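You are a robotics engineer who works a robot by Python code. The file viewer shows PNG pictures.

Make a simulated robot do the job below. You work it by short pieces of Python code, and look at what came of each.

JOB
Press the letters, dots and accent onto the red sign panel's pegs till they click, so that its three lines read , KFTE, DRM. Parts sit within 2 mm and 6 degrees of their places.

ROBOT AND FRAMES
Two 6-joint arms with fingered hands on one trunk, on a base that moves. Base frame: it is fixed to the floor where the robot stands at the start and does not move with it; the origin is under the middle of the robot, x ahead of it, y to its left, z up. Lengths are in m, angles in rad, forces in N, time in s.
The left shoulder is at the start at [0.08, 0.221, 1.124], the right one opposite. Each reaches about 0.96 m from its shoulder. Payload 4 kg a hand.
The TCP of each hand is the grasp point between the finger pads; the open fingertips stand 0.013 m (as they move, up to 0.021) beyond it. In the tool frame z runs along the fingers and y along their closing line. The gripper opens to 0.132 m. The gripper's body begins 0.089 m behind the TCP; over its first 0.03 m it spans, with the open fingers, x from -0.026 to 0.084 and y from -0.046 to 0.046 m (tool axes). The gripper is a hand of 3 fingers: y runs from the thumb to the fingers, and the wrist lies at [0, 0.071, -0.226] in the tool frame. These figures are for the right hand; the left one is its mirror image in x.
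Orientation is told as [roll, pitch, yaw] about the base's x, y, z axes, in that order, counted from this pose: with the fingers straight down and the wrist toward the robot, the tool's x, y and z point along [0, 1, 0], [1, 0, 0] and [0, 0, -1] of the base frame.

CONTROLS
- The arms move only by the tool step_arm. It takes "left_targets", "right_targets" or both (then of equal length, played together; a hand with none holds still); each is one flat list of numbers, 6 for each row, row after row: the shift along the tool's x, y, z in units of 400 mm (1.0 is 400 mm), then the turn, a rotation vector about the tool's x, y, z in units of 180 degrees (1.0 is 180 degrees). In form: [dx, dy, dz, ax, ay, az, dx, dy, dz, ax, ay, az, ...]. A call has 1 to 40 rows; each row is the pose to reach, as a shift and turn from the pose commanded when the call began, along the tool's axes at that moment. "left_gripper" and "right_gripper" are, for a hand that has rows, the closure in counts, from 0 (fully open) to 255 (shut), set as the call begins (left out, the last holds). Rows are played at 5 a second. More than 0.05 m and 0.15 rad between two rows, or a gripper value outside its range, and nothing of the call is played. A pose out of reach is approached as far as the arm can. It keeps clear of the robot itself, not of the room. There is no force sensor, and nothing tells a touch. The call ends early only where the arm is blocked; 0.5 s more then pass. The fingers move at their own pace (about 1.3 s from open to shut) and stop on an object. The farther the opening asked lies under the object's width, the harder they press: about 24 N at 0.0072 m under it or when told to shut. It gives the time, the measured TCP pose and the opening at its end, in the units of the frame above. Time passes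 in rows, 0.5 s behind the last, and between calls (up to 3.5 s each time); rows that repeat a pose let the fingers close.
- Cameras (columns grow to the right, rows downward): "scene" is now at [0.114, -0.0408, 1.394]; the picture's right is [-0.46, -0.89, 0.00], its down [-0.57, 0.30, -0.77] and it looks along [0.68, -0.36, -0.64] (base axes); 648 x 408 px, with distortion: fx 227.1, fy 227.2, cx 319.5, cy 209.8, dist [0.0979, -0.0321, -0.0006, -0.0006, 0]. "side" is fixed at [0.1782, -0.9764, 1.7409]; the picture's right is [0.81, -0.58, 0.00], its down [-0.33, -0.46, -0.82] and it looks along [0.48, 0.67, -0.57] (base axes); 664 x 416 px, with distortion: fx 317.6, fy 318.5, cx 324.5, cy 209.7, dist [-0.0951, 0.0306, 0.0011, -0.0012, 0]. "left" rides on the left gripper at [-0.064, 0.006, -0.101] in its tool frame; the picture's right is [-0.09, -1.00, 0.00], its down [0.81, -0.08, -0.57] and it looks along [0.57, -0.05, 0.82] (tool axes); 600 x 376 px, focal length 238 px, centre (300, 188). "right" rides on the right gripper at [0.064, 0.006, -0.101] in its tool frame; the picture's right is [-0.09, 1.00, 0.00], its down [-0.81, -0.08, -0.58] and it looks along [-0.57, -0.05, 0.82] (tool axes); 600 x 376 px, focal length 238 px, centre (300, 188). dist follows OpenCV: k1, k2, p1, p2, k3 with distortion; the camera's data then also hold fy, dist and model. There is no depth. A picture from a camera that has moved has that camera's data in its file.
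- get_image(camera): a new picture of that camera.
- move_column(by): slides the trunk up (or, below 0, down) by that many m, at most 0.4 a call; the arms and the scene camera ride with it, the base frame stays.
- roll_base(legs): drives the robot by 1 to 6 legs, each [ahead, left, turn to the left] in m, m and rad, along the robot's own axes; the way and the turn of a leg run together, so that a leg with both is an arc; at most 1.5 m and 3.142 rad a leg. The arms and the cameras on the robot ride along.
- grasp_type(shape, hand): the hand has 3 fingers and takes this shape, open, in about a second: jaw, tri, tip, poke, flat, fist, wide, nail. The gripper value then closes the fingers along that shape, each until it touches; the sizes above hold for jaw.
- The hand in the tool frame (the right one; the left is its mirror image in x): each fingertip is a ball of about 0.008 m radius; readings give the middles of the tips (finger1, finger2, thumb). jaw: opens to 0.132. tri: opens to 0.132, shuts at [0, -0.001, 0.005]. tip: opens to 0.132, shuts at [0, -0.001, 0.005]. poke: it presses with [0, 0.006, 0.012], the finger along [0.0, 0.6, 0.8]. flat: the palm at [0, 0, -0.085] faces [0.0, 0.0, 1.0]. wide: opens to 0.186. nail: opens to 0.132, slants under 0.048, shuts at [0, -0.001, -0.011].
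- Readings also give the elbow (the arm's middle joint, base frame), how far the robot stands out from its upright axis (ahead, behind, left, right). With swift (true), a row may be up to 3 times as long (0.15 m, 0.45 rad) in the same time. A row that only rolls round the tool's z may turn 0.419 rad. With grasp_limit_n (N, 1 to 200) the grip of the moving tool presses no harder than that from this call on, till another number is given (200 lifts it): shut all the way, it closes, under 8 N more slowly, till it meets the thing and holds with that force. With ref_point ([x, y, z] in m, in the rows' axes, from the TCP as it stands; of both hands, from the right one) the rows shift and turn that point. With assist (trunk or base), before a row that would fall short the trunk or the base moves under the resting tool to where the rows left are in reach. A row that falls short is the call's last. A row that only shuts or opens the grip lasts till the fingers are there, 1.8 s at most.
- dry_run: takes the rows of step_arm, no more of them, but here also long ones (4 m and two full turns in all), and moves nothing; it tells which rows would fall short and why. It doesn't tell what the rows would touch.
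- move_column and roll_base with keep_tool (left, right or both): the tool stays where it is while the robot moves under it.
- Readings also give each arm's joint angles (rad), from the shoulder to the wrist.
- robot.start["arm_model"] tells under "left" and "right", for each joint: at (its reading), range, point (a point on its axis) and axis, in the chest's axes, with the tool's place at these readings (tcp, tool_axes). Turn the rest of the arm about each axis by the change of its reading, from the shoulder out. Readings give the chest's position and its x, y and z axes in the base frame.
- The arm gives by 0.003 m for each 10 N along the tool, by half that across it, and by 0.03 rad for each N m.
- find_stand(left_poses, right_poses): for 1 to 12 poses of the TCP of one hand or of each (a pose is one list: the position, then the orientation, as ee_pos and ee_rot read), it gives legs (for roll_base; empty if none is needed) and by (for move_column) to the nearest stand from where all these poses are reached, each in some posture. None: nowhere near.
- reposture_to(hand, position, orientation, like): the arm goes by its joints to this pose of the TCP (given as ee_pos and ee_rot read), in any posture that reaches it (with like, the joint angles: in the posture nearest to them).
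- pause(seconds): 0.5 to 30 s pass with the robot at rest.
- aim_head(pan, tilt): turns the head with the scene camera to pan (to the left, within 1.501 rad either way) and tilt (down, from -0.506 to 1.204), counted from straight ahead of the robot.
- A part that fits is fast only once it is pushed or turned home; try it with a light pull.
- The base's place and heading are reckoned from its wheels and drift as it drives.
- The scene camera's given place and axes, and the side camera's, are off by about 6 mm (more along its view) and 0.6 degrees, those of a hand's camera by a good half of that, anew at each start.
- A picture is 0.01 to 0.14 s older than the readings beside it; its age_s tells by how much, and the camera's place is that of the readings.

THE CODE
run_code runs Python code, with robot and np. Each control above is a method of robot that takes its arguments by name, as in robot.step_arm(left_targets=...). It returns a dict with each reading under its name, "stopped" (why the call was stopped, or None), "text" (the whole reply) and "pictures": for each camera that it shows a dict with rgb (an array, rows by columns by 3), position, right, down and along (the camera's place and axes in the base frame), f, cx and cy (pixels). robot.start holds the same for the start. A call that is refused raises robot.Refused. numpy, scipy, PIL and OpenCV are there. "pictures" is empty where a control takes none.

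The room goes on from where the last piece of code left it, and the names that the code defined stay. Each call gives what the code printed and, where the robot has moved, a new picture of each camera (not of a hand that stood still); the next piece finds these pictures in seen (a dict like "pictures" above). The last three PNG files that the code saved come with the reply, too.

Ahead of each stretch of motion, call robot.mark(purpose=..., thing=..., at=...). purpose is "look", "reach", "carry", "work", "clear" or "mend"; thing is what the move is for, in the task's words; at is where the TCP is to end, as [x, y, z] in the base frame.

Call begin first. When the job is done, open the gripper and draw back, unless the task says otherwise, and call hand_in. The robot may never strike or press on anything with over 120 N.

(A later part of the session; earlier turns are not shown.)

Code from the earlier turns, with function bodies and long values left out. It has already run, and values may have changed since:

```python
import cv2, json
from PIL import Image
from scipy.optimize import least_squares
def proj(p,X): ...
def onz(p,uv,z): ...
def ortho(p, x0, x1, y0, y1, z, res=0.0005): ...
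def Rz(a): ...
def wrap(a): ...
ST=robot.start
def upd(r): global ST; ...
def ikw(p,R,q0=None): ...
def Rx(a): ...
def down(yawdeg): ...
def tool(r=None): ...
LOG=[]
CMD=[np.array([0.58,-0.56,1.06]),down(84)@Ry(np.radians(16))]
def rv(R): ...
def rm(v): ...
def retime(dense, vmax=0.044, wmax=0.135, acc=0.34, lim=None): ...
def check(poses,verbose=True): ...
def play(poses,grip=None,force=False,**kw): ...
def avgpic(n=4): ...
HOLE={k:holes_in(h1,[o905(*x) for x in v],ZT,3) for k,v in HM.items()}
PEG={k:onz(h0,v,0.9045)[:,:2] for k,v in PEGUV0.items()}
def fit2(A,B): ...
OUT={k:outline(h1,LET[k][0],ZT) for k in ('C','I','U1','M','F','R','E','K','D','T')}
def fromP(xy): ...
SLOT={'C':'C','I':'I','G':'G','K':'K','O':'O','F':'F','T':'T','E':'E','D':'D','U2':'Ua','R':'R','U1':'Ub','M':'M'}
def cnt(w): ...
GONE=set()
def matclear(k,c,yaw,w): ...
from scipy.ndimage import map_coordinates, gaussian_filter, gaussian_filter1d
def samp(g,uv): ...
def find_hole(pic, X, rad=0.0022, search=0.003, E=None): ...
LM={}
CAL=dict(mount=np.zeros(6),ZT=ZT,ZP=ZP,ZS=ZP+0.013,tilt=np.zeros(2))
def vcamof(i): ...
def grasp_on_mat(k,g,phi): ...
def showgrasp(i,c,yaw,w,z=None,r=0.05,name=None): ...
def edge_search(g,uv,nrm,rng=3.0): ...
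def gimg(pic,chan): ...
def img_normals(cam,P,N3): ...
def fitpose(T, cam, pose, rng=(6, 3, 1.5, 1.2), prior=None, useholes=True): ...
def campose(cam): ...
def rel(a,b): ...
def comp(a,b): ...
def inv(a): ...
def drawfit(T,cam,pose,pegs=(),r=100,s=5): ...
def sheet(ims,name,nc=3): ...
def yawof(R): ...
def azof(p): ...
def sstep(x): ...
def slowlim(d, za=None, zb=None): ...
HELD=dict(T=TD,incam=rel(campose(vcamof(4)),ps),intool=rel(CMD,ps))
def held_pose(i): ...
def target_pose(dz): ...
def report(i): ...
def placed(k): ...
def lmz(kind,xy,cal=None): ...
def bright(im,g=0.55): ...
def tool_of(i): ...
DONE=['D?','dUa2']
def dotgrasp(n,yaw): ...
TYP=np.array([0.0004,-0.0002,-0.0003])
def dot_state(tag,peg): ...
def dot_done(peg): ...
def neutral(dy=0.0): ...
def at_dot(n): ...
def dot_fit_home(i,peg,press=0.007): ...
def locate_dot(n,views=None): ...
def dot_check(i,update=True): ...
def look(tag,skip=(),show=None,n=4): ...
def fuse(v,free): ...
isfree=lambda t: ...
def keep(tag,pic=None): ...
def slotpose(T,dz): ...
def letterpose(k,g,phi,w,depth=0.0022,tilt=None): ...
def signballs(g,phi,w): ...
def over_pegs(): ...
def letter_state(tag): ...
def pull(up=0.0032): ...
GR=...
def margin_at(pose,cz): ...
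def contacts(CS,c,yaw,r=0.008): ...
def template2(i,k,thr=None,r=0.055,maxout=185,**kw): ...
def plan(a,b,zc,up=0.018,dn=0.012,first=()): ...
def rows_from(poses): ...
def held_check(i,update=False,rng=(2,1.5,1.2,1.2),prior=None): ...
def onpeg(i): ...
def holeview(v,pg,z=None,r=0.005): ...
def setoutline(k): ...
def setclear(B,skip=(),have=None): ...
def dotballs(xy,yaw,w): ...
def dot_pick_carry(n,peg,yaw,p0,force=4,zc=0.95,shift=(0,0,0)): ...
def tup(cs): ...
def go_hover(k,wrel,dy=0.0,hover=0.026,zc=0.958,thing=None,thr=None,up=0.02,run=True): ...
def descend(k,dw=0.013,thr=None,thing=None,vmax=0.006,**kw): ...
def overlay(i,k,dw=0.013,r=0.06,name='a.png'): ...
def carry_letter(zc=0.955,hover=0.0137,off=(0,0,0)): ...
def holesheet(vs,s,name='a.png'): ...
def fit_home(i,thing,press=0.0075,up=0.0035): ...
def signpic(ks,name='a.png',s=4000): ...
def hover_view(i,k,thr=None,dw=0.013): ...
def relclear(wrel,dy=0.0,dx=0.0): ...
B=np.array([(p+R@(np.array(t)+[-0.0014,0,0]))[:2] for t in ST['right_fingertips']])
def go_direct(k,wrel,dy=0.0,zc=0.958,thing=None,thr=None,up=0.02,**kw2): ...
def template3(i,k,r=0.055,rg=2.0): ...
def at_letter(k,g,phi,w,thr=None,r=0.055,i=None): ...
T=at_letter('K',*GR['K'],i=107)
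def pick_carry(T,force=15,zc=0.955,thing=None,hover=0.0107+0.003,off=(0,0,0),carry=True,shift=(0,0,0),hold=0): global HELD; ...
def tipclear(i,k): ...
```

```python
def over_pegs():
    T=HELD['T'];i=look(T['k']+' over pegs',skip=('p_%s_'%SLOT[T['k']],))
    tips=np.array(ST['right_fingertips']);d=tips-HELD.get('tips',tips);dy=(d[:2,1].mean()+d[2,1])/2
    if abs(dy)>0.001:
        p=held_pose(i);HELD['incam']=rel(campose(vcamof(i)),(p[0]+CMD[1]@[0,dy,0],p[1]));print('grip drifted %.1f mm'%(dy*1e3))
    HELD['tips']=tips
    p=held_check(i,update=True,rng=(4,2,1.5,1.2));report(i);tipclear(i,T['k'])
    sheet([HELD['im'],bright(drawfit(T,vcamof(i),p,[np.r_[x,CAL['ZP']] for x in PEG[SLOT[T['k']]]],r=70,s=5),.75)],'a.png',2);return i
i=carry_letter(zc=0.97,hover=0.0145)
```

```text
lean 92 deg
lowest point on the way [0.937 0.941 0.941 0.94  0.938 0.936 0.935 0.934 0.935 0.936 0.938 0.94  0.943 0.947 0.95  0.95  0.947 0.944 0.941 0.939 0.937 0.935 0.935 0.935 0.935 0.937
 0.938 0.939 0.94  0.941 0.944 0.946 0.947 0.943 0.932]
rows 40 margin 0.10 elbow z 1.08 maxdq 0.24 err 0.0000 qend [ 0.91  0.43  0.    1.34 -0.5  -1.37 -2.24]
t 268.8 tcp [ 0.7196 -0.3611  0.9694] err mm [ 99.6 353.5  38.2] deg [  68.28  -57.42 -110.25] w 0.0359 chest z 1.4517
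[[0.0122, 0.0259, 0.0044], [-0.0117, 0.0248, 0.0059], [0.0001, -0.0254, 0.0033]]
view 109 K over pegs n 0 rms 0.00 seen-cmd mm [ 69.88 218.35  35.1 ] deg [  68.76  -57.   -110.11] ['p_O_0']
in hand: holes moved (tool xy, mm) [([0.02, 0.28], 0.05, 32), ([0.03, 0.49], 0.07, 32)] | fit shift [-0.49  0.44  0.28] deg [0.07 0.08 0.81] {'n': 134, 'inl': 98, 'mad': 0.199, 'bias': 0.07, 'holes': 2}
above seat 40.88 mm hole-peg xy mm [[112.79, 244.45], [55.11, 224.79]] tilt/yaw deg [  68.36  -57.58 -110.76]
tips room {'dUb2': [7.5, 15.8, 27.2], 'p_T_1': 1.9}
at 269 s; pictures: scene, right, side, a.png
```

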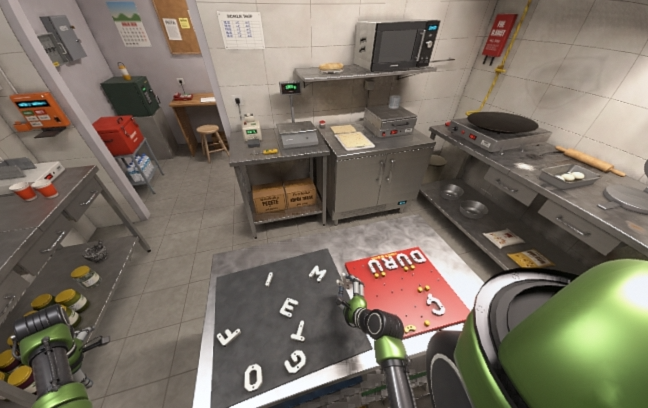

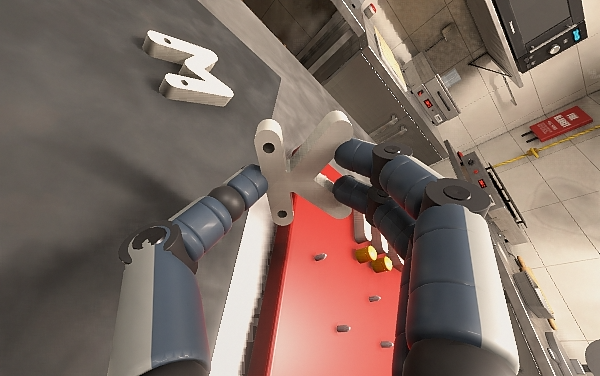

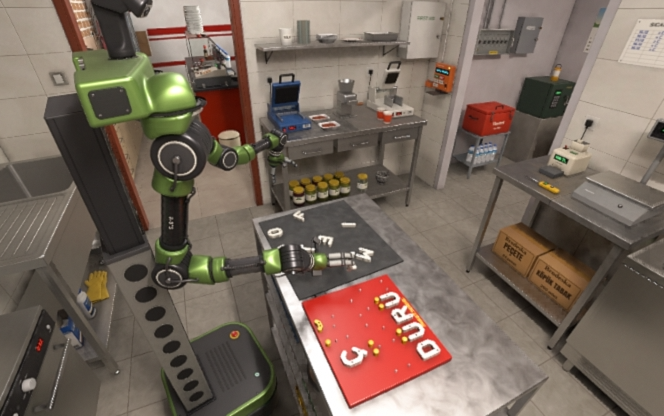

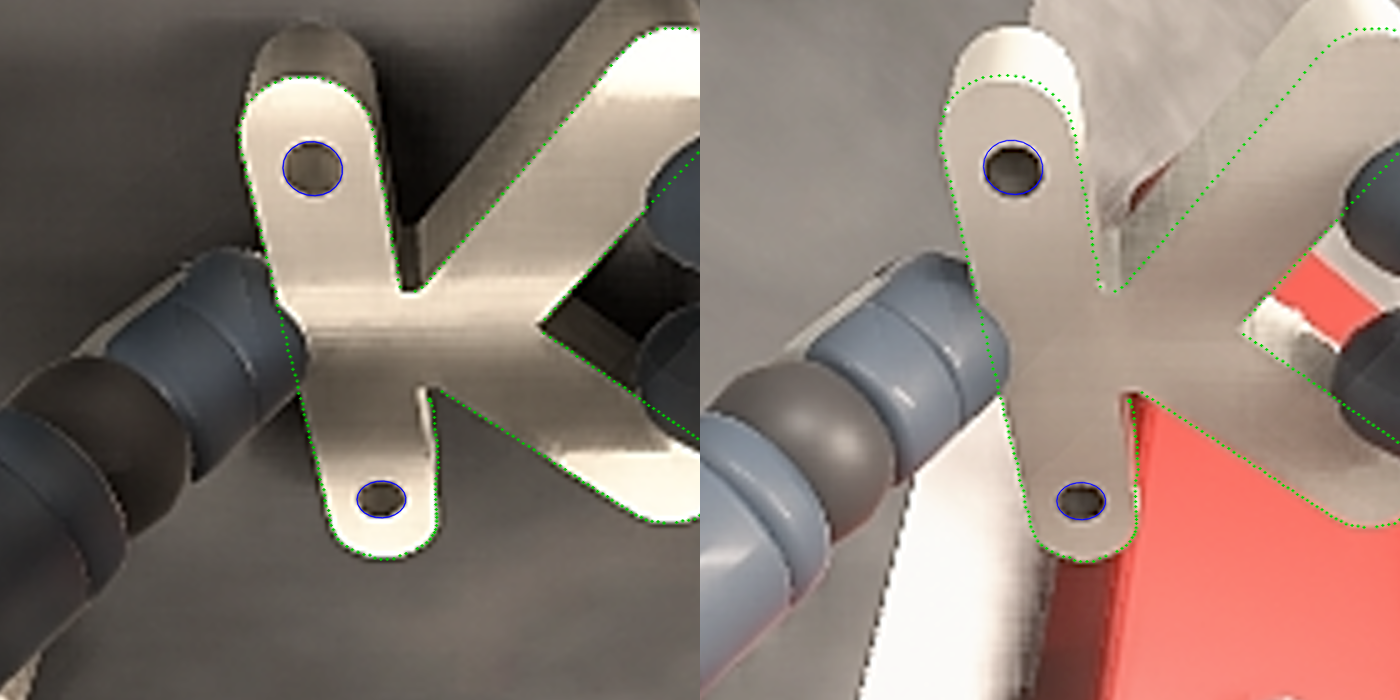

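```python
print(ST['text'][:2500]);print(ST['right_joint angles'],ST['right_elbow'],ST['stopped'])
p,R=tool();print(p,np.degrees(np.arccos(-R[2,2])),p+R@[0,0.071,-0.226],p+R@[0.064,0.006,-0.101])
im=seen['side']['rgb'];Image.fromarray(cv2.resize(im[180:330,130:430],None,fx=4,fy=4,interpolation=cv2.INTER_CUBIC)).save('a.png')
```

```text
clock: 268.8
left_ee_pos: [0.9128, 0.4281, 0.924]
left_ee_rot: [0.183, -0.465, -0.044]
left_gripper_width: 0.132
left_shape: jaw
left_fingertips: [[-0.0115, 0.0742, 0.0045], [0.012, 0.074, 0.0048], [-0.0002, -0.0754, 0.0034]]
left_joint angles: [0.311, 0.635, 0.0, 0.997, -0.22, -1.803, -0.284]
left_elbow: [0.5447, 0.2823, 1.1732]
right_ee_pos: [0.7196, -0.3611, 0.9694]
right_ee_rot: [1.182, -0.846, -1.594]
right_gripper_width: 0.0359
right_shape: tri
right_fingertips: [[0.0122, 0.0259, 0.0044], [-0.0117, 0.0248, 0.0059], [0.0001, -0.0254, 0.0033]]
right_joint angles: [0.469, -0.412, 0.0, 2.054, 0.611, -1.045, 0.096]
right_elbow: [0.2023, -0.1849, 1.091]
right hand out of reach, approached as far as the arm can: row 14 (row 14: the arm would meet the robot's body; short by 0.01 m and 0.122 rad)
right joints allow a turn about the tool's z of: [1.047, -0.175]
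trunk travel left (down, up): [-0.704, 0.136]
robot x, y, heading: [0.2241, -0.0158, 0.004]
stands out: [0.769, 0.29, 0.465, 0.391]
chest position: [0.2282, -0.0143, 1.4517]
chest axes: [[1.0, -0.0001, -0.0022], [0.0001, 1.0, -0.0004], [0.0022, 0.0004, 1.0]]
head pan, tilt: [-0.482, 0.693]
[0.469, -0.412, 0.0, 2.054, 0.611, -1.045, 0.096] [0.2023, -0.1849, 1.091] None
[ 0.7196 -0.3611  0.9694] 75.44435292480375 [ 0.5109 -0.3392  1.0794] [ 0.652  -0.2905  1.0385]
at 269 s; pictures: a.png
```

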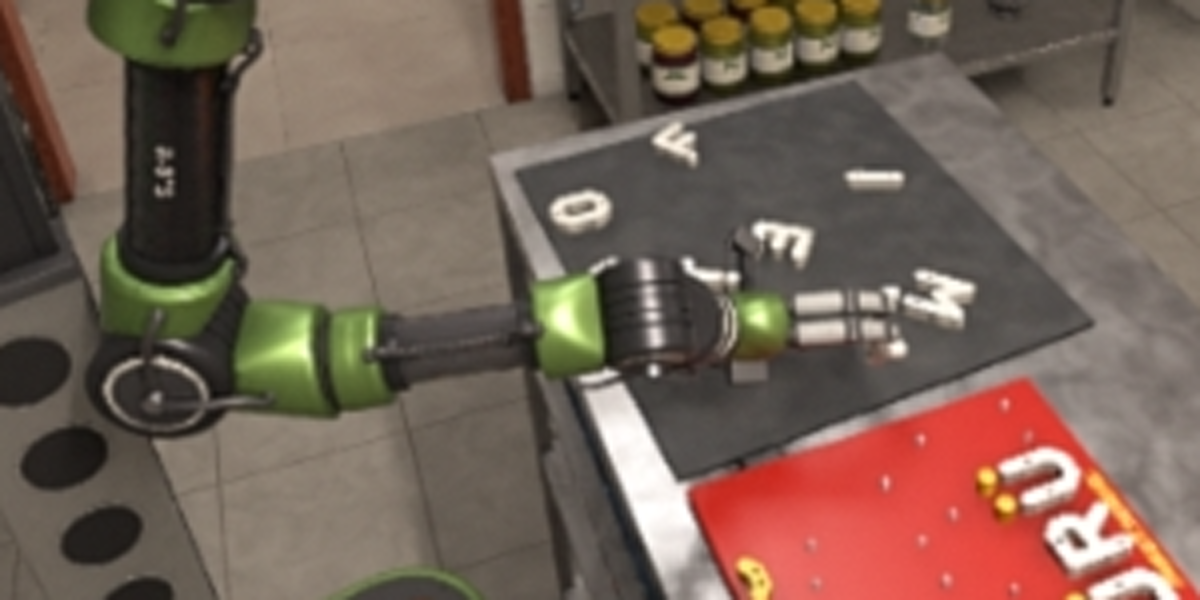

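```python
def tips_at(row):
    r=robot.dry_run(right_targets=[float(x) for x in row]);return np.array(r['right fingertips at the last pose, as now bent (base frame)']),r['text'][:60]
for row in ([0,0,0,0,0,0],[0,0,0.25,0,0,0],[0,0,2.5,0,0,0],[2.5,0,0,0,0,0]):
    a,t=tips_at(row);print(a.mean(0),t, p+R@(np.mean(ST['right_fingertips'],0)+0.4*np.array(row[:3])))
```

```text
[ 0.723  -0.3687  0.9757] every row is in reach
right fingertips at the last pose, as  [ 0.7237 -0.3679  0.9747]
[ 0.815  -0.3987  0.9503] every row is in reach
right fingertips at the last pose, as  [ 0.8156 -0.3985  0.9496]
[ 1.6417 -0.6737  0.7247] right hand would fall short: row 1 (row 1: the arm is stretc [ 1.6422 -0.6731  0.7234]
[1.118  0.3167 1.5877] right hand would fall short: row 1 (row 1: the arm is stretc [1.1188 0.3158 1.5882]
at 269 s; pictures: scene, side
```

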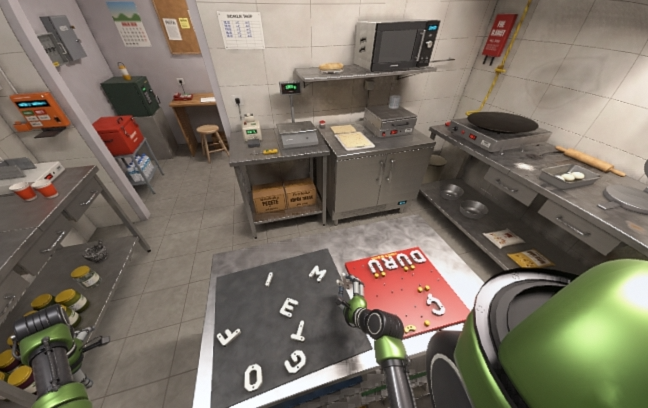

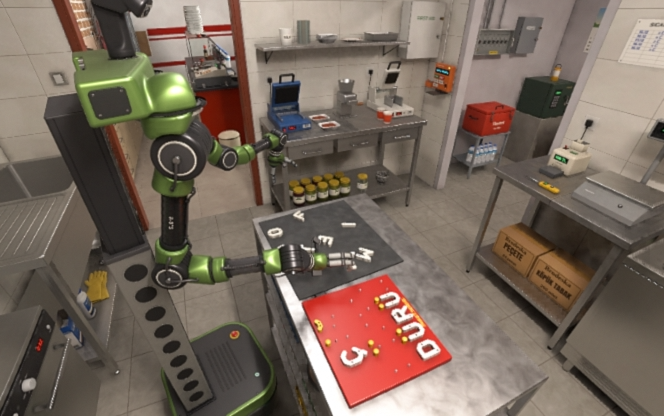

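```python
rng=np.random.default_rng(0)
def find_cmd(n=16):
    Q=[]
    for j in range(n):
        sh=rng.normal(size=3);sh*=rng.uniform(1.5,2.4)/np.linalg.norm(sh);w=rng.normal(size=3);w*=rng.uniform(0.3,0.95)/np.linalg.norm(w)
        Q.append((sh*0.4,rm(w*np.pi),tips_at(np.r_[sh,w])[0]))
    p,R=tool();tp=np.array(ST['right_fingertips'])
    def res(x):
        R1=rm(x[3:6])@R;return np.concatenate([((p+x[:3]+R1@s)+(tp+x[6:].reshape(3,3))@(R1@Rr).T-a).ravel() for s,Rr,a in Q])
    f=least_squares(res,np.zeros(15));print('cmd-measured',np.round(f.x[:3]*1e3,2),np.round(np.degrees(f.x[3:6]),3),'rms mm %.2f'%(np.sqrt((f.fun**2).mean())*1e3))
    return p+f.x[:3],rm(f.x[3:6])@R
CMD[0],CMD[1]=find_cmd()
LOG[109]['obs']={};LOG[109]['tag']='stopped'
ps108,info=fitpose(T,vcamof(108),(T['org']+LOG[108]['cmd'][1]@[0,0.003,0],np.eye(3)));HELD['incam']=rel(campose(vcamof(108)),ps108);HELD['intool']=rel(tool_of(108),ps108)
from scipy.optimize import lsq_linear
def leanR(p,R,t): az=azof(p);return rm(-t*np.array([-np.sin(az),np.cos(az),0]))@R
def arc(a,b,zc,up=0.012,dn=0.008,j6=-1.91,lean0=0.0):
    # rise straight, travel at height zc while turning, come down straight; leans outward no more than the wrist needs
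    pa,pb=a[0],b[0];L=np.linalg.norm((pb-pa)[:2]);u=np.r_[(pb-pa)[:2],0]/max(L,1e-9);Z=np.array([0,0,1.]);Ra=leanR(pa,a[1],-lean0)
    ra,rb=wrap(yawof(Ra)-azof(pa)),wrap(yawof(b[1])-azof(pb))
    dy=(rb-ra)+azof(pb)-azof(pa)
    A=np.r_[pa[:2],max(zc,pa[2])];B=np.r_[pb[:2],max(zc,pb[2])];r=min(0.07,L/2)
    a1=pa+Z*min(up,A[2]-pa[2]);b1=pb+Z*min(dn,B[2]-pb[2]);m1=A+(B-A)*r/max(L,1e-9);m2=B-(B-A)*r/max(L,1e-9)
    t=np.linspace(0,1,40)[:,None];t2=np.linspace(0,1,10)[:,None]
    segs=[pa+(a1-pa)*t2,(1-t)**2*a1+2*t*(1-t)*A+t*t*m1,m1+(m2-m1)*np.linspace(0,1,80)[:,None],(1-t)**2*m2+2*t*(1-t)*B+t*t*b1,b1+(pb-b1)*t2]
    P=np.vstack(segs);s=np.clip((P-pa)@u/max(L,1e-9),0,1);s=0.6*s+0.4*sstep(s)
    w=rv((Rz(dy)@Ra).T@b[1]);Rs=[Rz(dy*x)@Ra@rm(w*x) for x in s]
    U=np.r_[0,np.cumsum(np.maximum(np.linalg.norm(np.diff(P[10:-10],axis=0),axis=1)/0.03,np.abs(np.diff(s[10:-10])*dy)/0.135))+1e-9*np.arange(len(P)-21)]
    uu=np.linspace(0,U[-1],36);ii=[10+int(np.abs(U-x).argmin()) for x in uu];need=np.zeros(len(ii));q=np.array(ST['right_joint angles'])
    for n,i in enumerate(ii):
        t=0
        while True:
            q1,e,m,_=ikw(P[i],leanR(P[i],Rs[i],t),q)
            if (q1[5]>j6 and e<1e-3) or t>1.0: break
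            t+=0.02
        need[n]=t;q=q1
    if need[1:-1].max()>0 or lean0:
        n=len(ii);I=np.eye(n);M=np.vstack([np.diff(I,2,axis=0)*6,np.diff(I,1,axis=0),0.04*I]);lo=need.copy();hi=np.full(n,2.0)
        lo[0],hi[0],lo[-1],hi[-1]=lean0,lean0+1e-9,0,1e-9
        ln=lsq_linear(M,np.zeros(len(M)),bounds=(lo,hi)).x;print('lean %.0f deg (need %.0f)'%(np.degrees(ln.max()),np.degrees(need.max())))
        ll=np.r_[np.full(10,lean0),np.interp(U,uu,ln),np.zeros(10)]
        Rs=[leanR(p,R,x) for p,R,x in zip(P,Rs,ll)]
    return list(zip(P,Rs))
def dry(ps):
    t=robot.dry_run(right_targets=rows_from(ps))['text']
    if not t.startswith('every row'): print(t[:400]);raise RuntimeError('dry run falls short')
def play(poses,grip=None,force=False,**kw):
    if not check(poses) and not force: raise RuntimeError('path not ok')
    assert len(poses)<=40
    if len(poses)>8: dry(poses)
    a=dict(right_targets=rows_from(poses),**kw)
    if grip is not None: a['right_gripper']=int(round(grip))
    r=upd(robot.step_arm(**a));CMD[0],CMD[1]=poses[-1][0].copy(),poses[-1][1].copy();p,R=tool()
    print('t',r['clock'],'tcp',p,'err mm',np.round((p-CMD[0])*1000,1),'deg',np.round(np.degrees(rv(R@CMD[1].T)),2),'w',r['right_gripper_width'],'chest z',r['chest position'][2])
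    if r.get('stopped') or 'out of reach' in r['text'] or 'blocked' in r['text']:
        print(r['text']);CMD[0],CMD[1]=find_cmd();raise RuntimeError('call ended early')
    return r
goal=comp(target_pose(0.0145),inv(HELD['intool']));goal=(goal[0]-TYP,goal[1])
az=azof(CMD[0]);zz=CMD[1][:,2];l0=np.arctan2(zz@[np.cos(az),np.sin(az),0],-zz[2]);print(np.degrees(l0))
d=arc(CMD,goal,0.97,up=0.0,dn=0.012,lean0=l0);ps=retime(d,lim=slowlim(d,zb=1));check(ps)
q=np.array(ST['right_joint angles']);C=np.vstack(T['CS'])
for p,R in ps:
    q,e,m,P=ikw(p,R,q);t,Rr=comp((p,R),HELD['intool']);X=np.vstack([np.c_[C,np.full(len(C),h)] for h in (0,-0.013)])@Rr.T+t
    print(np.round(p,3),round(np.degrees(np.arccos(-R[2,2]))),np.round(q,2),round(X[:,2].min(),3))
dry(ps)
```

```text
cmd-measured [-0.32 -0.16  0.54] [-0.122  0.01   0.027] rms mm 0.27
75.46816567535059
lean 75 deg (need 44)
rows 26 margin 0.12 elbow z 1.08 maxdq 0.15 err 0.0000 qend [ 0.91  0.44  0.    1.34 -0.5  -1.37 -2.24]
[ 0.718 -0.365  0.97 ] 75 [ 0.47 -0.4   0.    2.06  0.57 -1.06  0.11] 0.936
[ 0.716 -0.374  0.97 ] 73 [ 0.47 -0.39  0.    2.07  0.5  -1.11  0.14] 0.937
[ 0.711 -0.389  0.97 ] 71 [ 0.48 -0.37  0.    2.1   0.39 -1.19  0.16] 0.938
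[ 0.707 -0.405  0.97 ] 67 [ 0.48 -0.34  0.    2.11  0.27 -1.29  0.16] 0.94
[ 0.703 -0.421  0.97 ] 64 [ 0.48 -0.3   0.    2.12  0.16 -1.4   0.13] 0.942
[ 0.698 -0.436  0.97 ] 60 [ 0.48 -0.26  0.    2.12  0.06 -1.5   0.08] 0.945
[ 0.694 -0.45   0.97 ] 57 [ 0.49 -0.21  0.    2.11 -0.03 -1.6   0.01] 0.946
[ 0.69  -0.464  0.97 ] 54 [ 0.49 -0.17  0.    2.1  -0.11 -1.69 -0.08] 0.944
[ 0.686 -0.479  0.97 ] 50 [ 0.5  -0.12  0.    2.07 -0.2  -1.77 -0.19] 0.942
[ 0.682 -0.493  0.97 ] 46 [ 0.51 -0.08  0.    2.04 -0.28 -1.82 -0.31] 0.941
[ 0.678 -0.507  0.97 ] 43 [ 0.53 -0.04  0.    2.01 -0.37 -1.86 -0.45] 0.94
[ 0.674 -0.521  0.97 ] 39 [ 0.54  0.    0.    1.98 -0.45 -1.89 -0.59] 0.94
[ 0.671 -0.535  0.97 ] 36 [ 0.56  0.04  0.    1.94 -0.52 -1.89 -0.75] 0.941
[ 0.666 -0.549  0.97 ] 32 [ 0.58  0.08  0.    1.91 -0.58 -1.88 -0.9 ] 0.941
[ 0.662 -0.564  0.97 ] 29 [ 0.6   0.11  0.    1.87 -0.63 -1.86 -1.05] 0.943
[ 0.658 -0.579  0.97 ] 25 [ 0.63  0.14  0.    1.83 -0.67 -1.82 -1.2 ] 0.944
[ 0.654 -0.594  0.97 ] 21 [ 0.66  0.17  0.    1.79 -0.69 -1.78 -1.36] 0.946
[ 0.649 -0.61   0.97 ] 18 [ 0.69  0.21  0.    1.76 -0.69 -1.73 -1.51] 0.947
[ 0.645 -0.627  0.97 ] 14 [ 0.73  0.24  0.    1.71 -0.68 -1.68 -1.65] 0.948
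[ 0.64  -0.645  0.97 ] 11 [ 0.76  0.28  0.    1.67 -0.66 -1.62 -1.8 ] 0.949
[ 0.634 -0.664  0.97 ] 7 [ 0.81  0.32  0.    1.61 -0.62 -1.56 -1.95] 0.95
[ 0.628 -0.686  0.967] 4 [ 0.85  0.37  0.    1.54 -0.57 -1.5  -2.1 ] 0.949
[ 0.623 -0.705  0.96 ] 3 [ 0.89  0.41  0.    1.46 -0.52 -1.44 -2.21] 0.944
[ 0.62  -0.714  0.946] 3 [ 0.91  0.44  0.    1.38 -0.5  -1.4  -2.25] 0.931
[ 0.62  -0.715  0.936] 3 [ 0.91  0.44  0.    1.35 -0.5  -1.38 -2.24] 0.921
[ 0.62  -0.715  0.931] 3 [ 0.91  0.44  0.    1.34 -0.5  -1.37 -2.24] 0.917
at 269 s; pictures: scene, side
```

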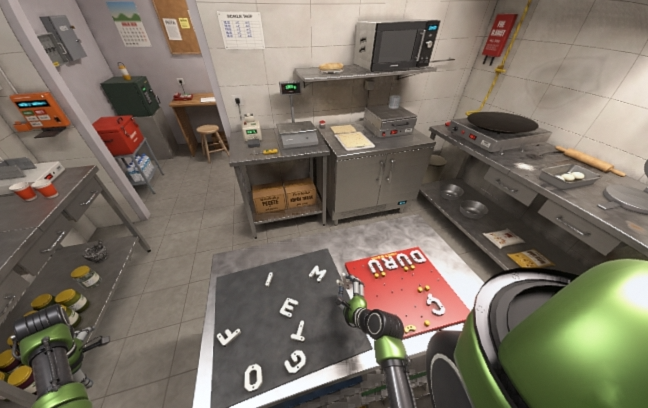

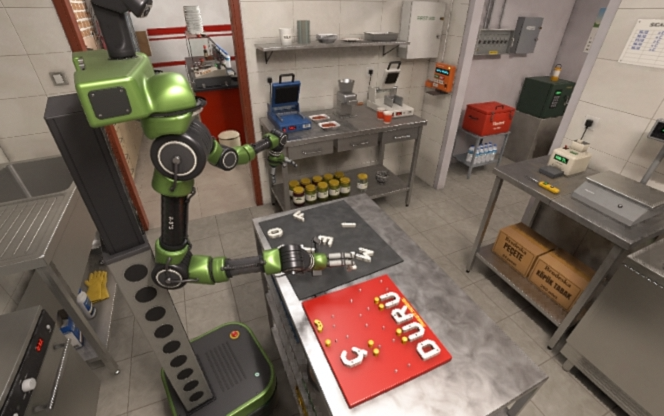

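```python
robot.mark(purpose='carry',thing='letter K',at=(goal[0]-[0,0,0.0145]).tolist())
play(ps);print(ST['right_fingertips'])
i=over_pegs()
```

```text
rows 26 margin 0.12 elbow z 1.08 maxdq 0.15 err 0.0000 qend [ 0.91  0.44  0.    1.34 -0.5  -1.37 -2.24]
t 275.3 tcp [ 0.6199 -0.7146  0.9308] err mm [-0.1  0.  -0.4] deg [ 0.07 -0.13 -0.01] w 0.0355 chest z 1.4506
[[0.0116, 0.0259, 0.0038], [-0.0118, 0.024, 0.005], [0.0001, -0.0266, 0.0034]]
view 110 K over pegs n 6 rms 0.35 seen-cmd mm [ 0.01 -0.04 -0.57] deg [ 0.01 -0.01 -0.02] []
in hand: holes moved (tool xy, mm) [([0.66, -0.69], 0.04, 21), ([0.96, -0.95], 0.09, 32)] | fit shift [ 0.34 -0.96  0.62] deg [-1.8   0.04  0.31] {'n': 167, 'inl': 155, 'mad': 0.086, 'bias': -0.03, 'holes': 1}
above seat 13.54 mm hole-peg xy mm [[-0.84, -0.14], [-0.89, -0.37]] tilt/yaw deg [ 1.77 -0.4  -0.32]
tips room {}
at 275 s; pictures: scene, right, side, a.png
```

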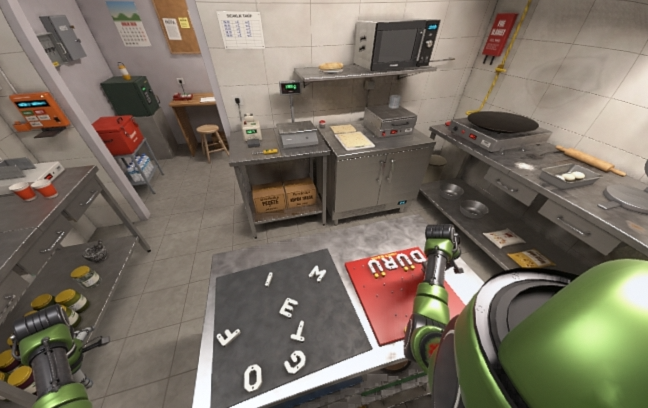

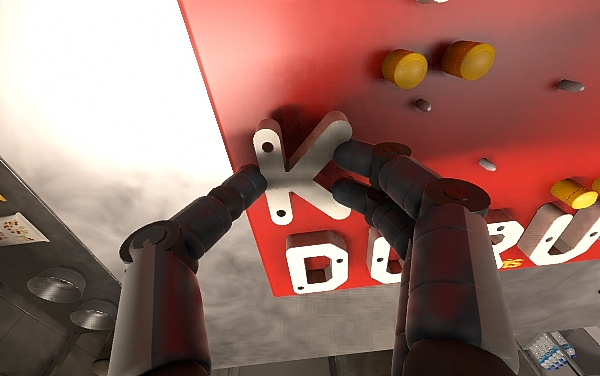

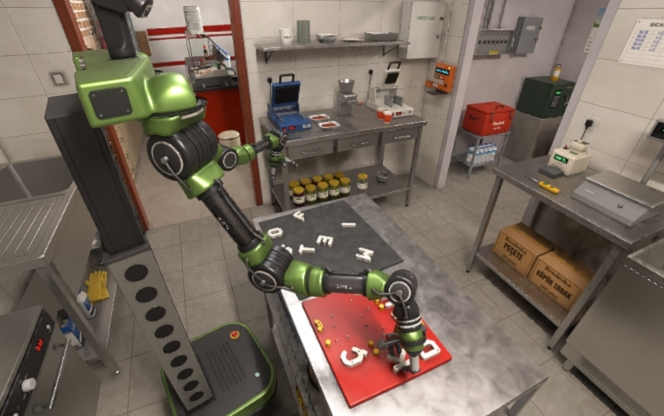

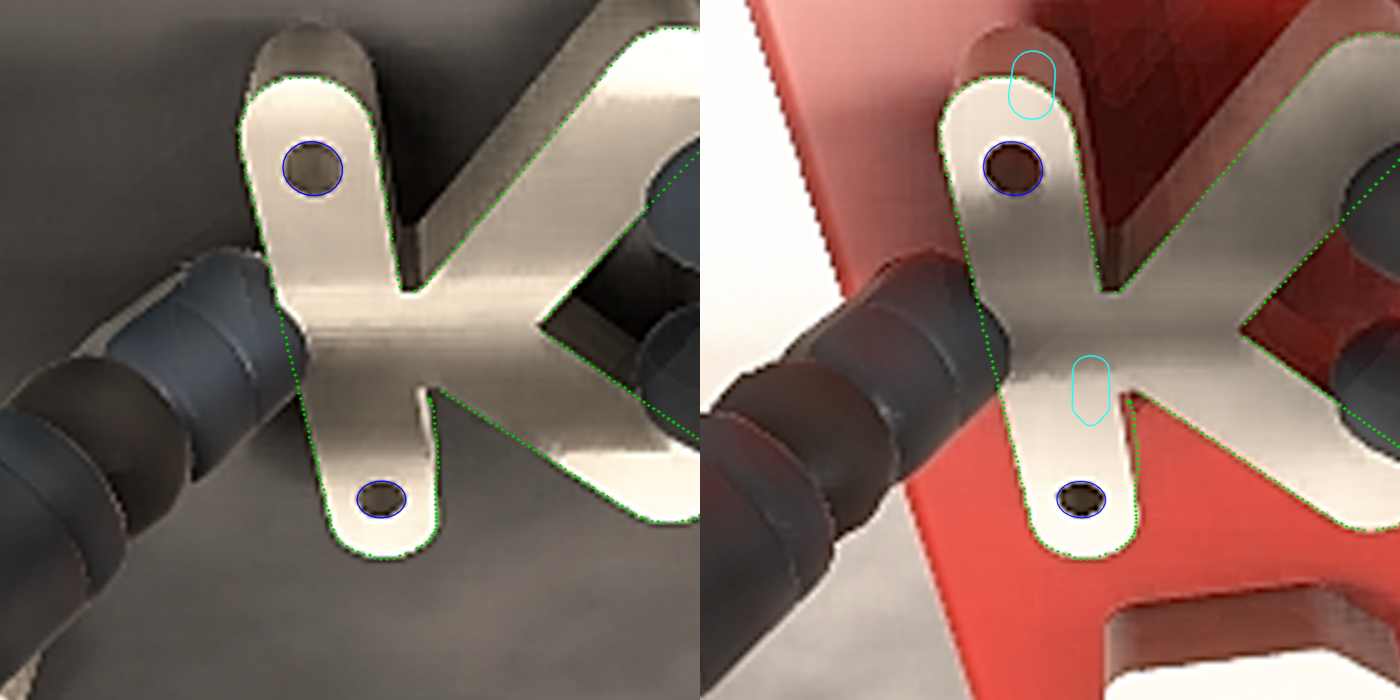

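```python
j=fit_home(i,'letter K');print(ST['right_fingertips'])
```

```text
rows 5 margin 0.65 elbow z 1.12 maxdq 0.03 err 0.0000 qend [ 0.9   0.41  0.    1.33 -0.53 -1.33 -2.21]
t 276.7 tcp [ 0.6207 -0.7128  0.9187] err mm [0.  1.  1.3] deg [ 0.16 -0.12  0.12] w 0.0355 chest z 1.4507
lag 1.3 mm
rows 2 margin 0.69 elbow z 1.12 maxdq 0.02 err 0.0000 qend [ 0.9   0.41  0.    1.31 -0.53 -1.31 -2.2 ]
t 277.5 tcp [ 0.6211 -0.7136  0.9159] err mm [0.4 0.2 6.3] deg [-0.29 -0.06  0.24] w 0.0358 chest z 1.4514
view 111 K pressed n 3 rms 0.32 seen-cmd mm [0.55 0.25 7.04] deg [-0.21 -0.11  0.2 ] []
in hand: holes moved (tool xy, mm) [([-0.34, -0.26], 0.06, 21), ([-0.41, -0.4], 0.24, 32)] | fit shift [-0.   -0.16 -0.69] deg [-0.13  0.44  0.05] {'n': 172, 'inl': 161, 'mad': 0.105, 'bias': 0.01, 'holes': 0}
above seat 0.71 mm hole-peg xy mm [[0.28, 0.15], [0.31, 0.27]] tilt/yaw deg [0.03 0.3  0.18]
   hand -0.46 hole tops [np.float64(0.82), np.float64(0.6)]
   hole heights from pegs (h, side) [(1.03, 0.33), (0.86, 0.27)]
rows 3 margin 0.68 elbow z 1.13 maxdq 0.01 err 0.0000 qend [ 0.9   0.42  0.    1.32 -0.53 -1.33 -2.21]
t 278.3 tcp [ 0.6196 -0.7141  0.9175] err mm [-1.1 -0.3 -2.6] deg [ 0.16 -0.12  0.18] w 0.0352 chest z 1.4505
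view 112 K pulled n 3 rms 0.34 seen-cmd mm [ 0.15  0.08 -2.44] deg [ 0.15 -0.04  0.18] []
in hand: holes moved (tool xy, mm) [([0.53, 0.3], 0.06, 22), ([0.7, 0.18], 0.16, 32)] | fit shift [-0.03  0.08  0.91] deg [ 0.3  -0.25 -0.05] {'n': 167, 'inl': 159, 'mad': 0.088, 'bias': 0.02, 'holes': 1}
above seat 0.78 mm hole-peg xy mm [[-0.04, 0.08], [-0.01, 0.22]] tilt/yaw deg [0.03 0.2  0.2 ]
   hand 0.60 hole tops [np.float64(0.85), np.float64(0.71)]
   hole heights from pegs (h, side) [(0.56, 0.07), (0.67, 0.14)]
[[0.0116, 0.0259, 0.0038], [-0.0123, 0.0238, 0.0047], [0.0001, -0.0266, 0.0034]]
at 278 s; pictures: scene, right, side, a.png
```

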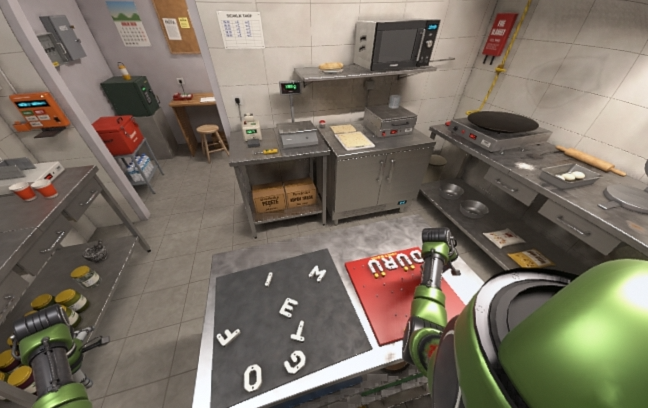

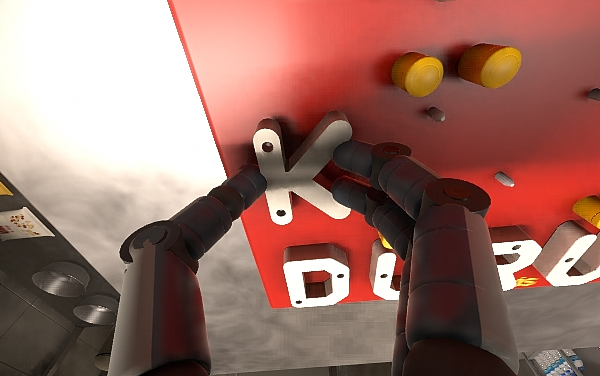

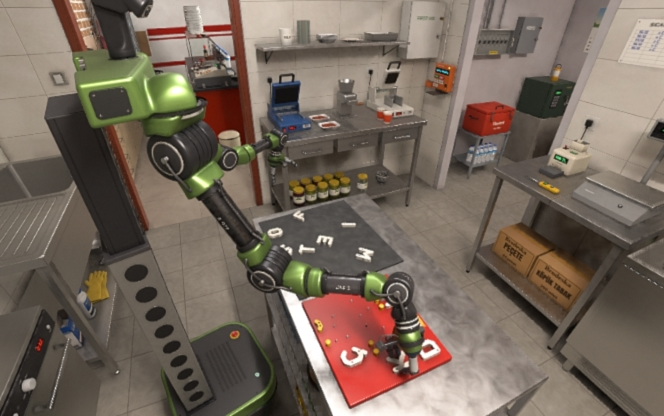

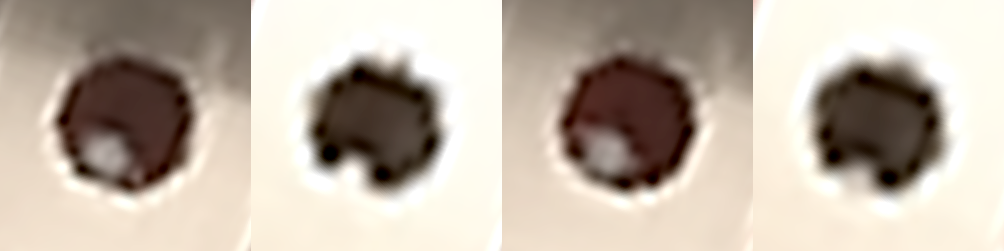

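```python
placed('K');DONE.append('K')
GR['T']=((71.0,-12.8),-0.6,0.061)
T=go_direct('T',0.073)
```

```text
{'T': 5.7, 'G': 8.1}
release room {'K': [12.8, 11.8, 17.4]}
rows 21 margin 0.39 elbow z 1.07 maxdq 0.12 err 0.0000 qend [-0.36 -0.07  0.    1.92 -0.58 -1.51 -2.12]
rows 21 margin 0.39 elbow z 1.07 maxdq 0.12 err 0.0000 qend [-0.36 -0.07  0.    1.92 -0.58 -1.51 -2.12]
t 283.7 tcp [ 0.68   -0.1571  0.9037] err mm [-0.4  0.7 -0.1] deg [ 0.09 -0.16 -0.18] w 0.0721 chest z 1.4522
view 113 at_T n 5 rms 0.24 seen-cmd mm [0.82 0.57 0.34] deg [ 0.08 -0.17 -0.18] []
grasp centre in tool [-0.4  0. ] yaw err 0.2 edge pts 251
contacts [(30.8, 5.0), (30.8, 3.0), (-29.7, 2.0)]
at 284 s; pictures: scene, right, side, a.png
```

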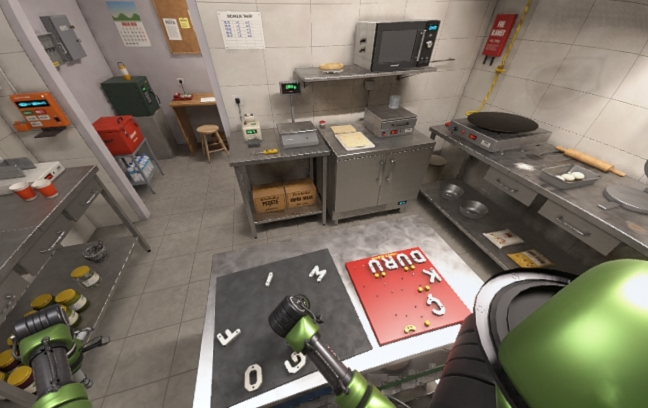

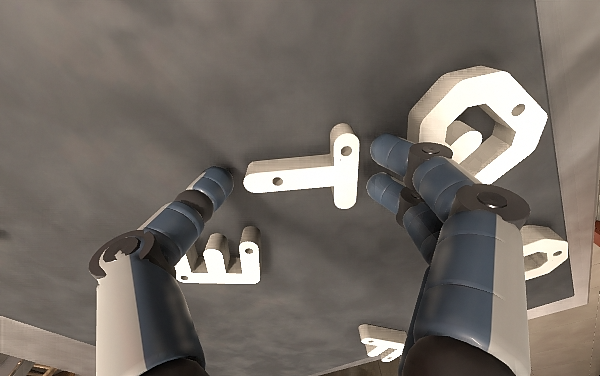

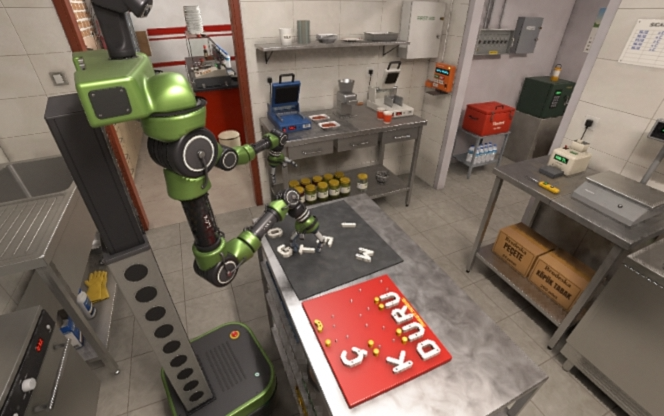

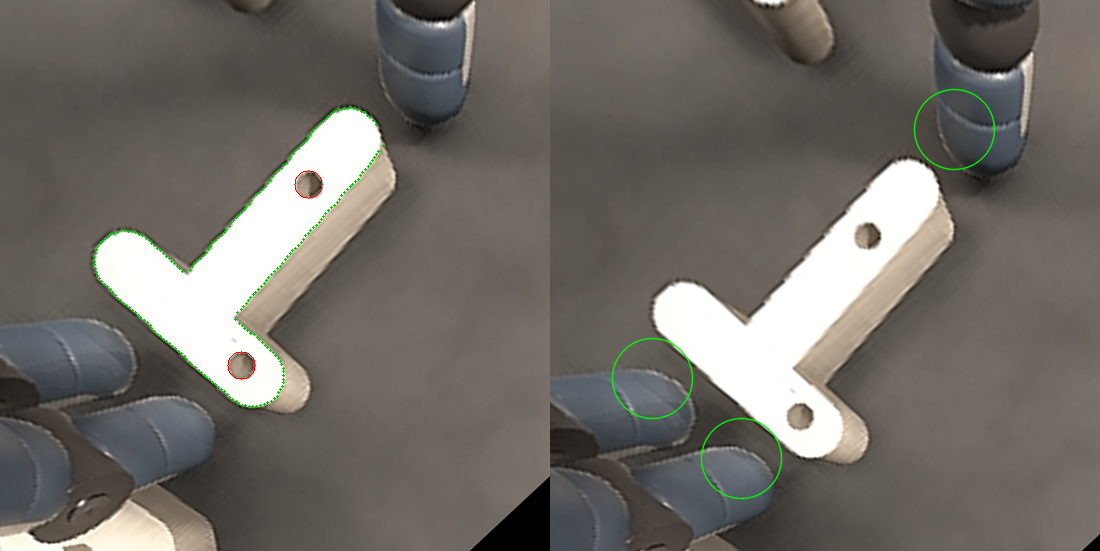

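```python
def carry_letter(zc=0.955,hover=0.0137,off=(0,0,0)):
    T=HELD['T'];goal=comp(target_pose(hover),inv(HELD['intool']));goal=(goal[0]-TYP+goal[1]@np.array(off),goal[1])
    ps,kw=plan(CMD,goal,zc)
    C=np.vstack(T['CS']);low=[]
    for p in ps:
        t,R=comp(p,HELD['intool']);X=np.c_[C,np.full(len(C),-0.013)]@R.T+t;low.append(X[:,2].min())
    lean=max(np.degrees(np.arccos(-R[2,2])) for p,R in ps)
    print('lowest point on the way %.3f'%min(low[4:-3]),'lean %.0f'%lean,kw)
    if min(low[4:-3])<0.921 or lean>55: raise RuntimeError('bad path')
    robot.mark(purpose='carry',thing=HELD['thing'],at=(goal[0]-[0,0,hover]).tolist())
    play(ps,**kw);print(ST['right_fingertips'])
    return over_pegs()
pick_carry(T,force=15,carry=False,hold=0,shift=CMD[1]@[0.0007,0,0])
B=np.array([rel(comp(campose(vcamof(len(LOG)-1)),HELD['incam']),(tool_of(len(LOG)-1)[0]+tool_of(len(LOG)-1)[1]@(np.array(t)+[-0.0014,0,0]),np.eye(3)))[0] for t in ST['right_fingertips']]);print(np.round(B*1e3,1))
```

```text
rows 1 margin 0.51 elbow z 1.08 maxdq 0.01 err 0.0000 qend [-0.35 -0.08  0.    1.92 -0.58 -1.5  -2.13]
t 285.4 tcp [ 0.6801 -0.1593  0.9034] err mm [ 0.2 -1.  -0.4] deg [ 0.05 -0.12 -0.18] w 0.029 chest z 1.4522
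[[0.0117, 0.0196, 0.0024], [-0.0118, 0.0181, 0.0029], [0.0, -0.0155, 0.0012]]
view 114 T gripped n 3 rms 0.25 seen-cmd mm [ 0.3  -0.04 -0.28] deg [ 0.03 -0.14 -0.16] []
moved [2.98 3.44 4.25] [ 25.36 -22.97   8.03] {'n': 69, 'inl': 41, 'mad': 0.386, 'bias': 0.09, 'holes': 0, 'herr': []}
Traceback (most recent call last):
  File "code142", line 13, in <module>
    pick_carry(T,force=15,carry=False,hold=0,shift=CMD[1]@[0.0007,0,0])
    ~~~~~~~~~~^^^^^^^^^^^^^^^^^^^^^^^^^^^^^^^^^^^^^^^^^^^^^^^^^^^^^^^^^
  File "code134", line 11, in pick_carry
    if info['inl']<0.45*len(T['P']) or np.linalg.norm(rv(ps[1])[:2])>0.1: Image.fromarray(HELD['im']).save('a.png');raise RuntimeError('check grasp')
                                                                                                                    ^^^^^^^^^^^^^^^^^^^^^^^^^^^^^^^^^
RuntimeError: check grasp
at 286 s; pictures: scene, right, side, a.png
```

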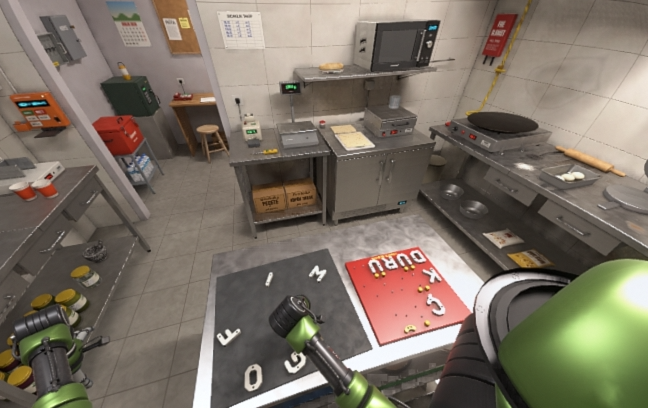

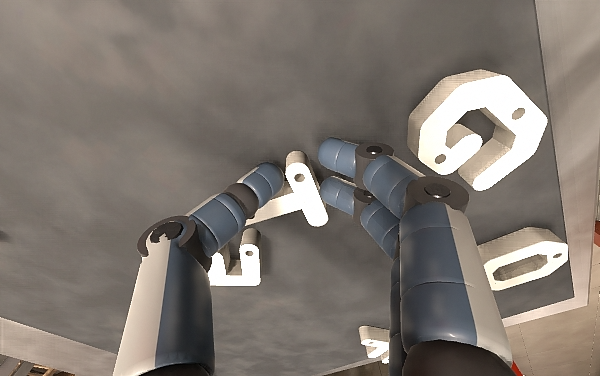

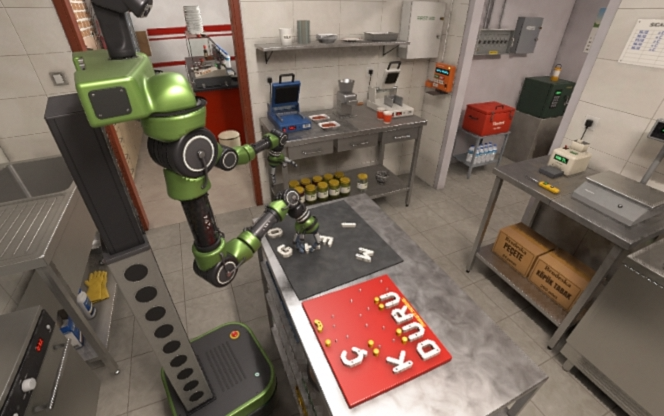

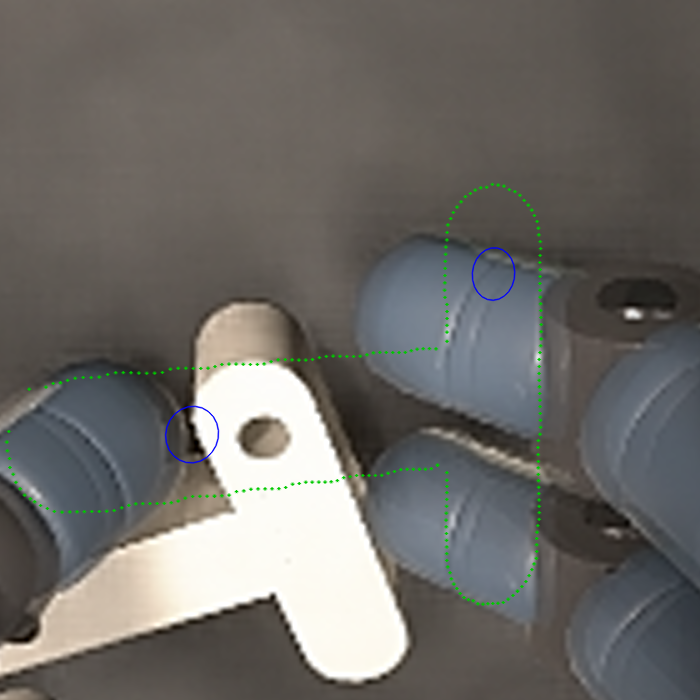

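```python
r=robot.get_image(camera='right');print(r['text'][:900])
pic=avgpic(4);Image.fromarray(cv2.resize(pic['rgb'][110:290,180:420],None,fx=5,fy=5,interpolation=cv2.INTER_CUBIC)).save('a.png')
```

```text
taken
at 286 s; pictures: a.png
```

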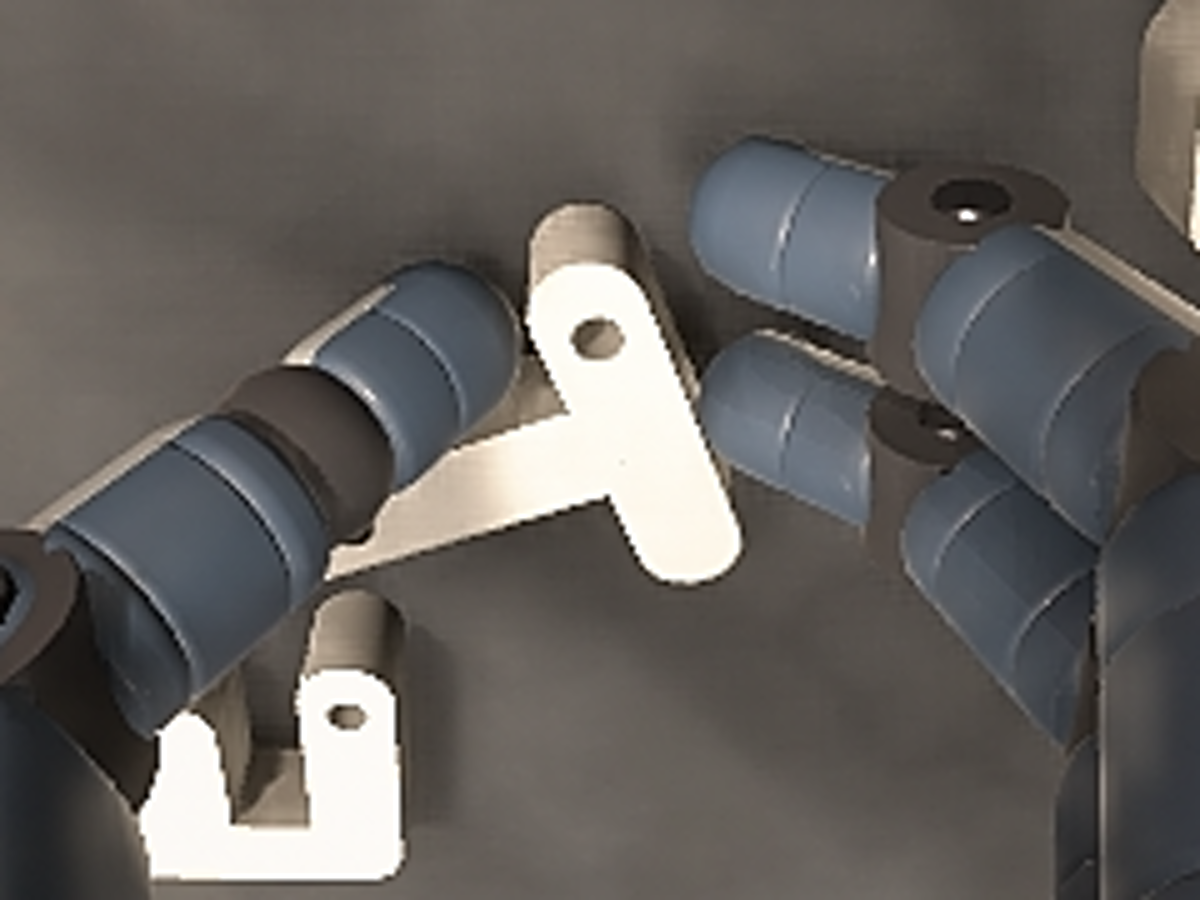

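```python
i=114;cam=vcamof(i);z=T['org'][2]
h0=onz(cam,np.array([[180+597/5,110+338/5]]),z)[0];h0=find_hole(cam,h0,0.0027)['X'];print(h0)
best=None
for a in np.radians(np.arange(-40,41,2)):
    R=Rz(a);t=h0-R@[*T['H'][0],0]
    P=np.c_[T['P'],np.zeros(len(T['P']))]@R.T+t;N=np.c_[T['N'],np.zeros(len(P))]@R.T;g=gimg(cam,0)
    sc=(samp(g,proj(cam,P-N*0.0008))-samp(g,proj(cam,P+N*0.0008))).mean()
    if best is None or sc>best[0]: best=(sc,a,t)
pT,info=fitpose(T,cam,(best[2],Rz(best[1])),prior=(0.0002,0.004));print(np.degrees(rv(pT[1])),pT[0]-T['org'],info)
newH=np.array([(pT[0]+pT[1]@[*h,0])[:2] for h in T['H']]);OUT['T']=[(np.c_[x,np.zeros(len(x))]@pT[1].T+pT[0])[:,:2] for x in T['CS']];HOLE['T']=newH
for j in (0,1): LM['m_T_%d'%j]['old']=LM['m_T_%d'%j]['xy'].copy()
c,yaw=grasp_on_mat('T',(71,-15),0);print('T up',yaw,'az',np.degrees(azof(np.r_[c,0.9])),'phi now',np.degrees(yawof(CMD[1]))-yaw)
ext=(0.63,0.79,-0.24,-0.10);im=ortho(cam,*ext,z,0.0002)
for n in('T','E','G'):
    for x in np.vstack(OUT[n])[::5]: cv2.circle(im,(int((ext[3]-x[1])/.0002),int((ext[1]-x[0])/.0002)),1,(255,0,0),-1)
p,R=tool_of(i)
for t in ST['right_fingertips']:
    x=p+R@(np.array(t)+[-0.0014,0,0]);cv2.circle(im,(int((ext[3]-x[1])/.0002),int((ext[1]-x[0])/.0002)),40,(0,255,0),1)
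Image.fromarray(im).save('a.png')
for ph in (-90,90):
    g=letterpose('T',(71,-15),ph,0.0125);pl=(np.r_[fromP([0.071,-0.015]),0.917],down(167.7+ph)@Rx(-0.07))
    print(ph,round(np.degrees(yawof(g[1]))),[round(margin_at(g,cz),2) for cz in (1.452,1.5,1.55,1.585)],[round(margin_at(pl,cz),2) for cz in (1.452,1.5,1.55,1.585)])
```

```text
[ 0.6796 -0.159   0.9016]
[-0.7851  0.3678 14.8788] [ 0.0257 -0.0038  0.0018] {'n': 186, 'inl': 181, 'mad': 0.132, 'bias': -0.18, 'holes': 1, 'herr': [[0.01, -0.01]]}
T up 154.0584657198675 az 10.640925146211613 phi now -15.573283114547309
-90 64 [np.float64(-0.17), np.float64(-0.05), np.float64(0.08), np.float64(0.18)] [np.float64(0.4), np.float64(0.51), np.float64(0.63), np.float64(0.72)]
90 -116 [np.float64(0.5), np.float64(0.62), np.float64(0.74), np.float64(0.83)] [np.float64(-0.07), np.float64(0.05), np.float64(0.17), np.float64(0.27)]
at 286 s; pictures: a.png
```

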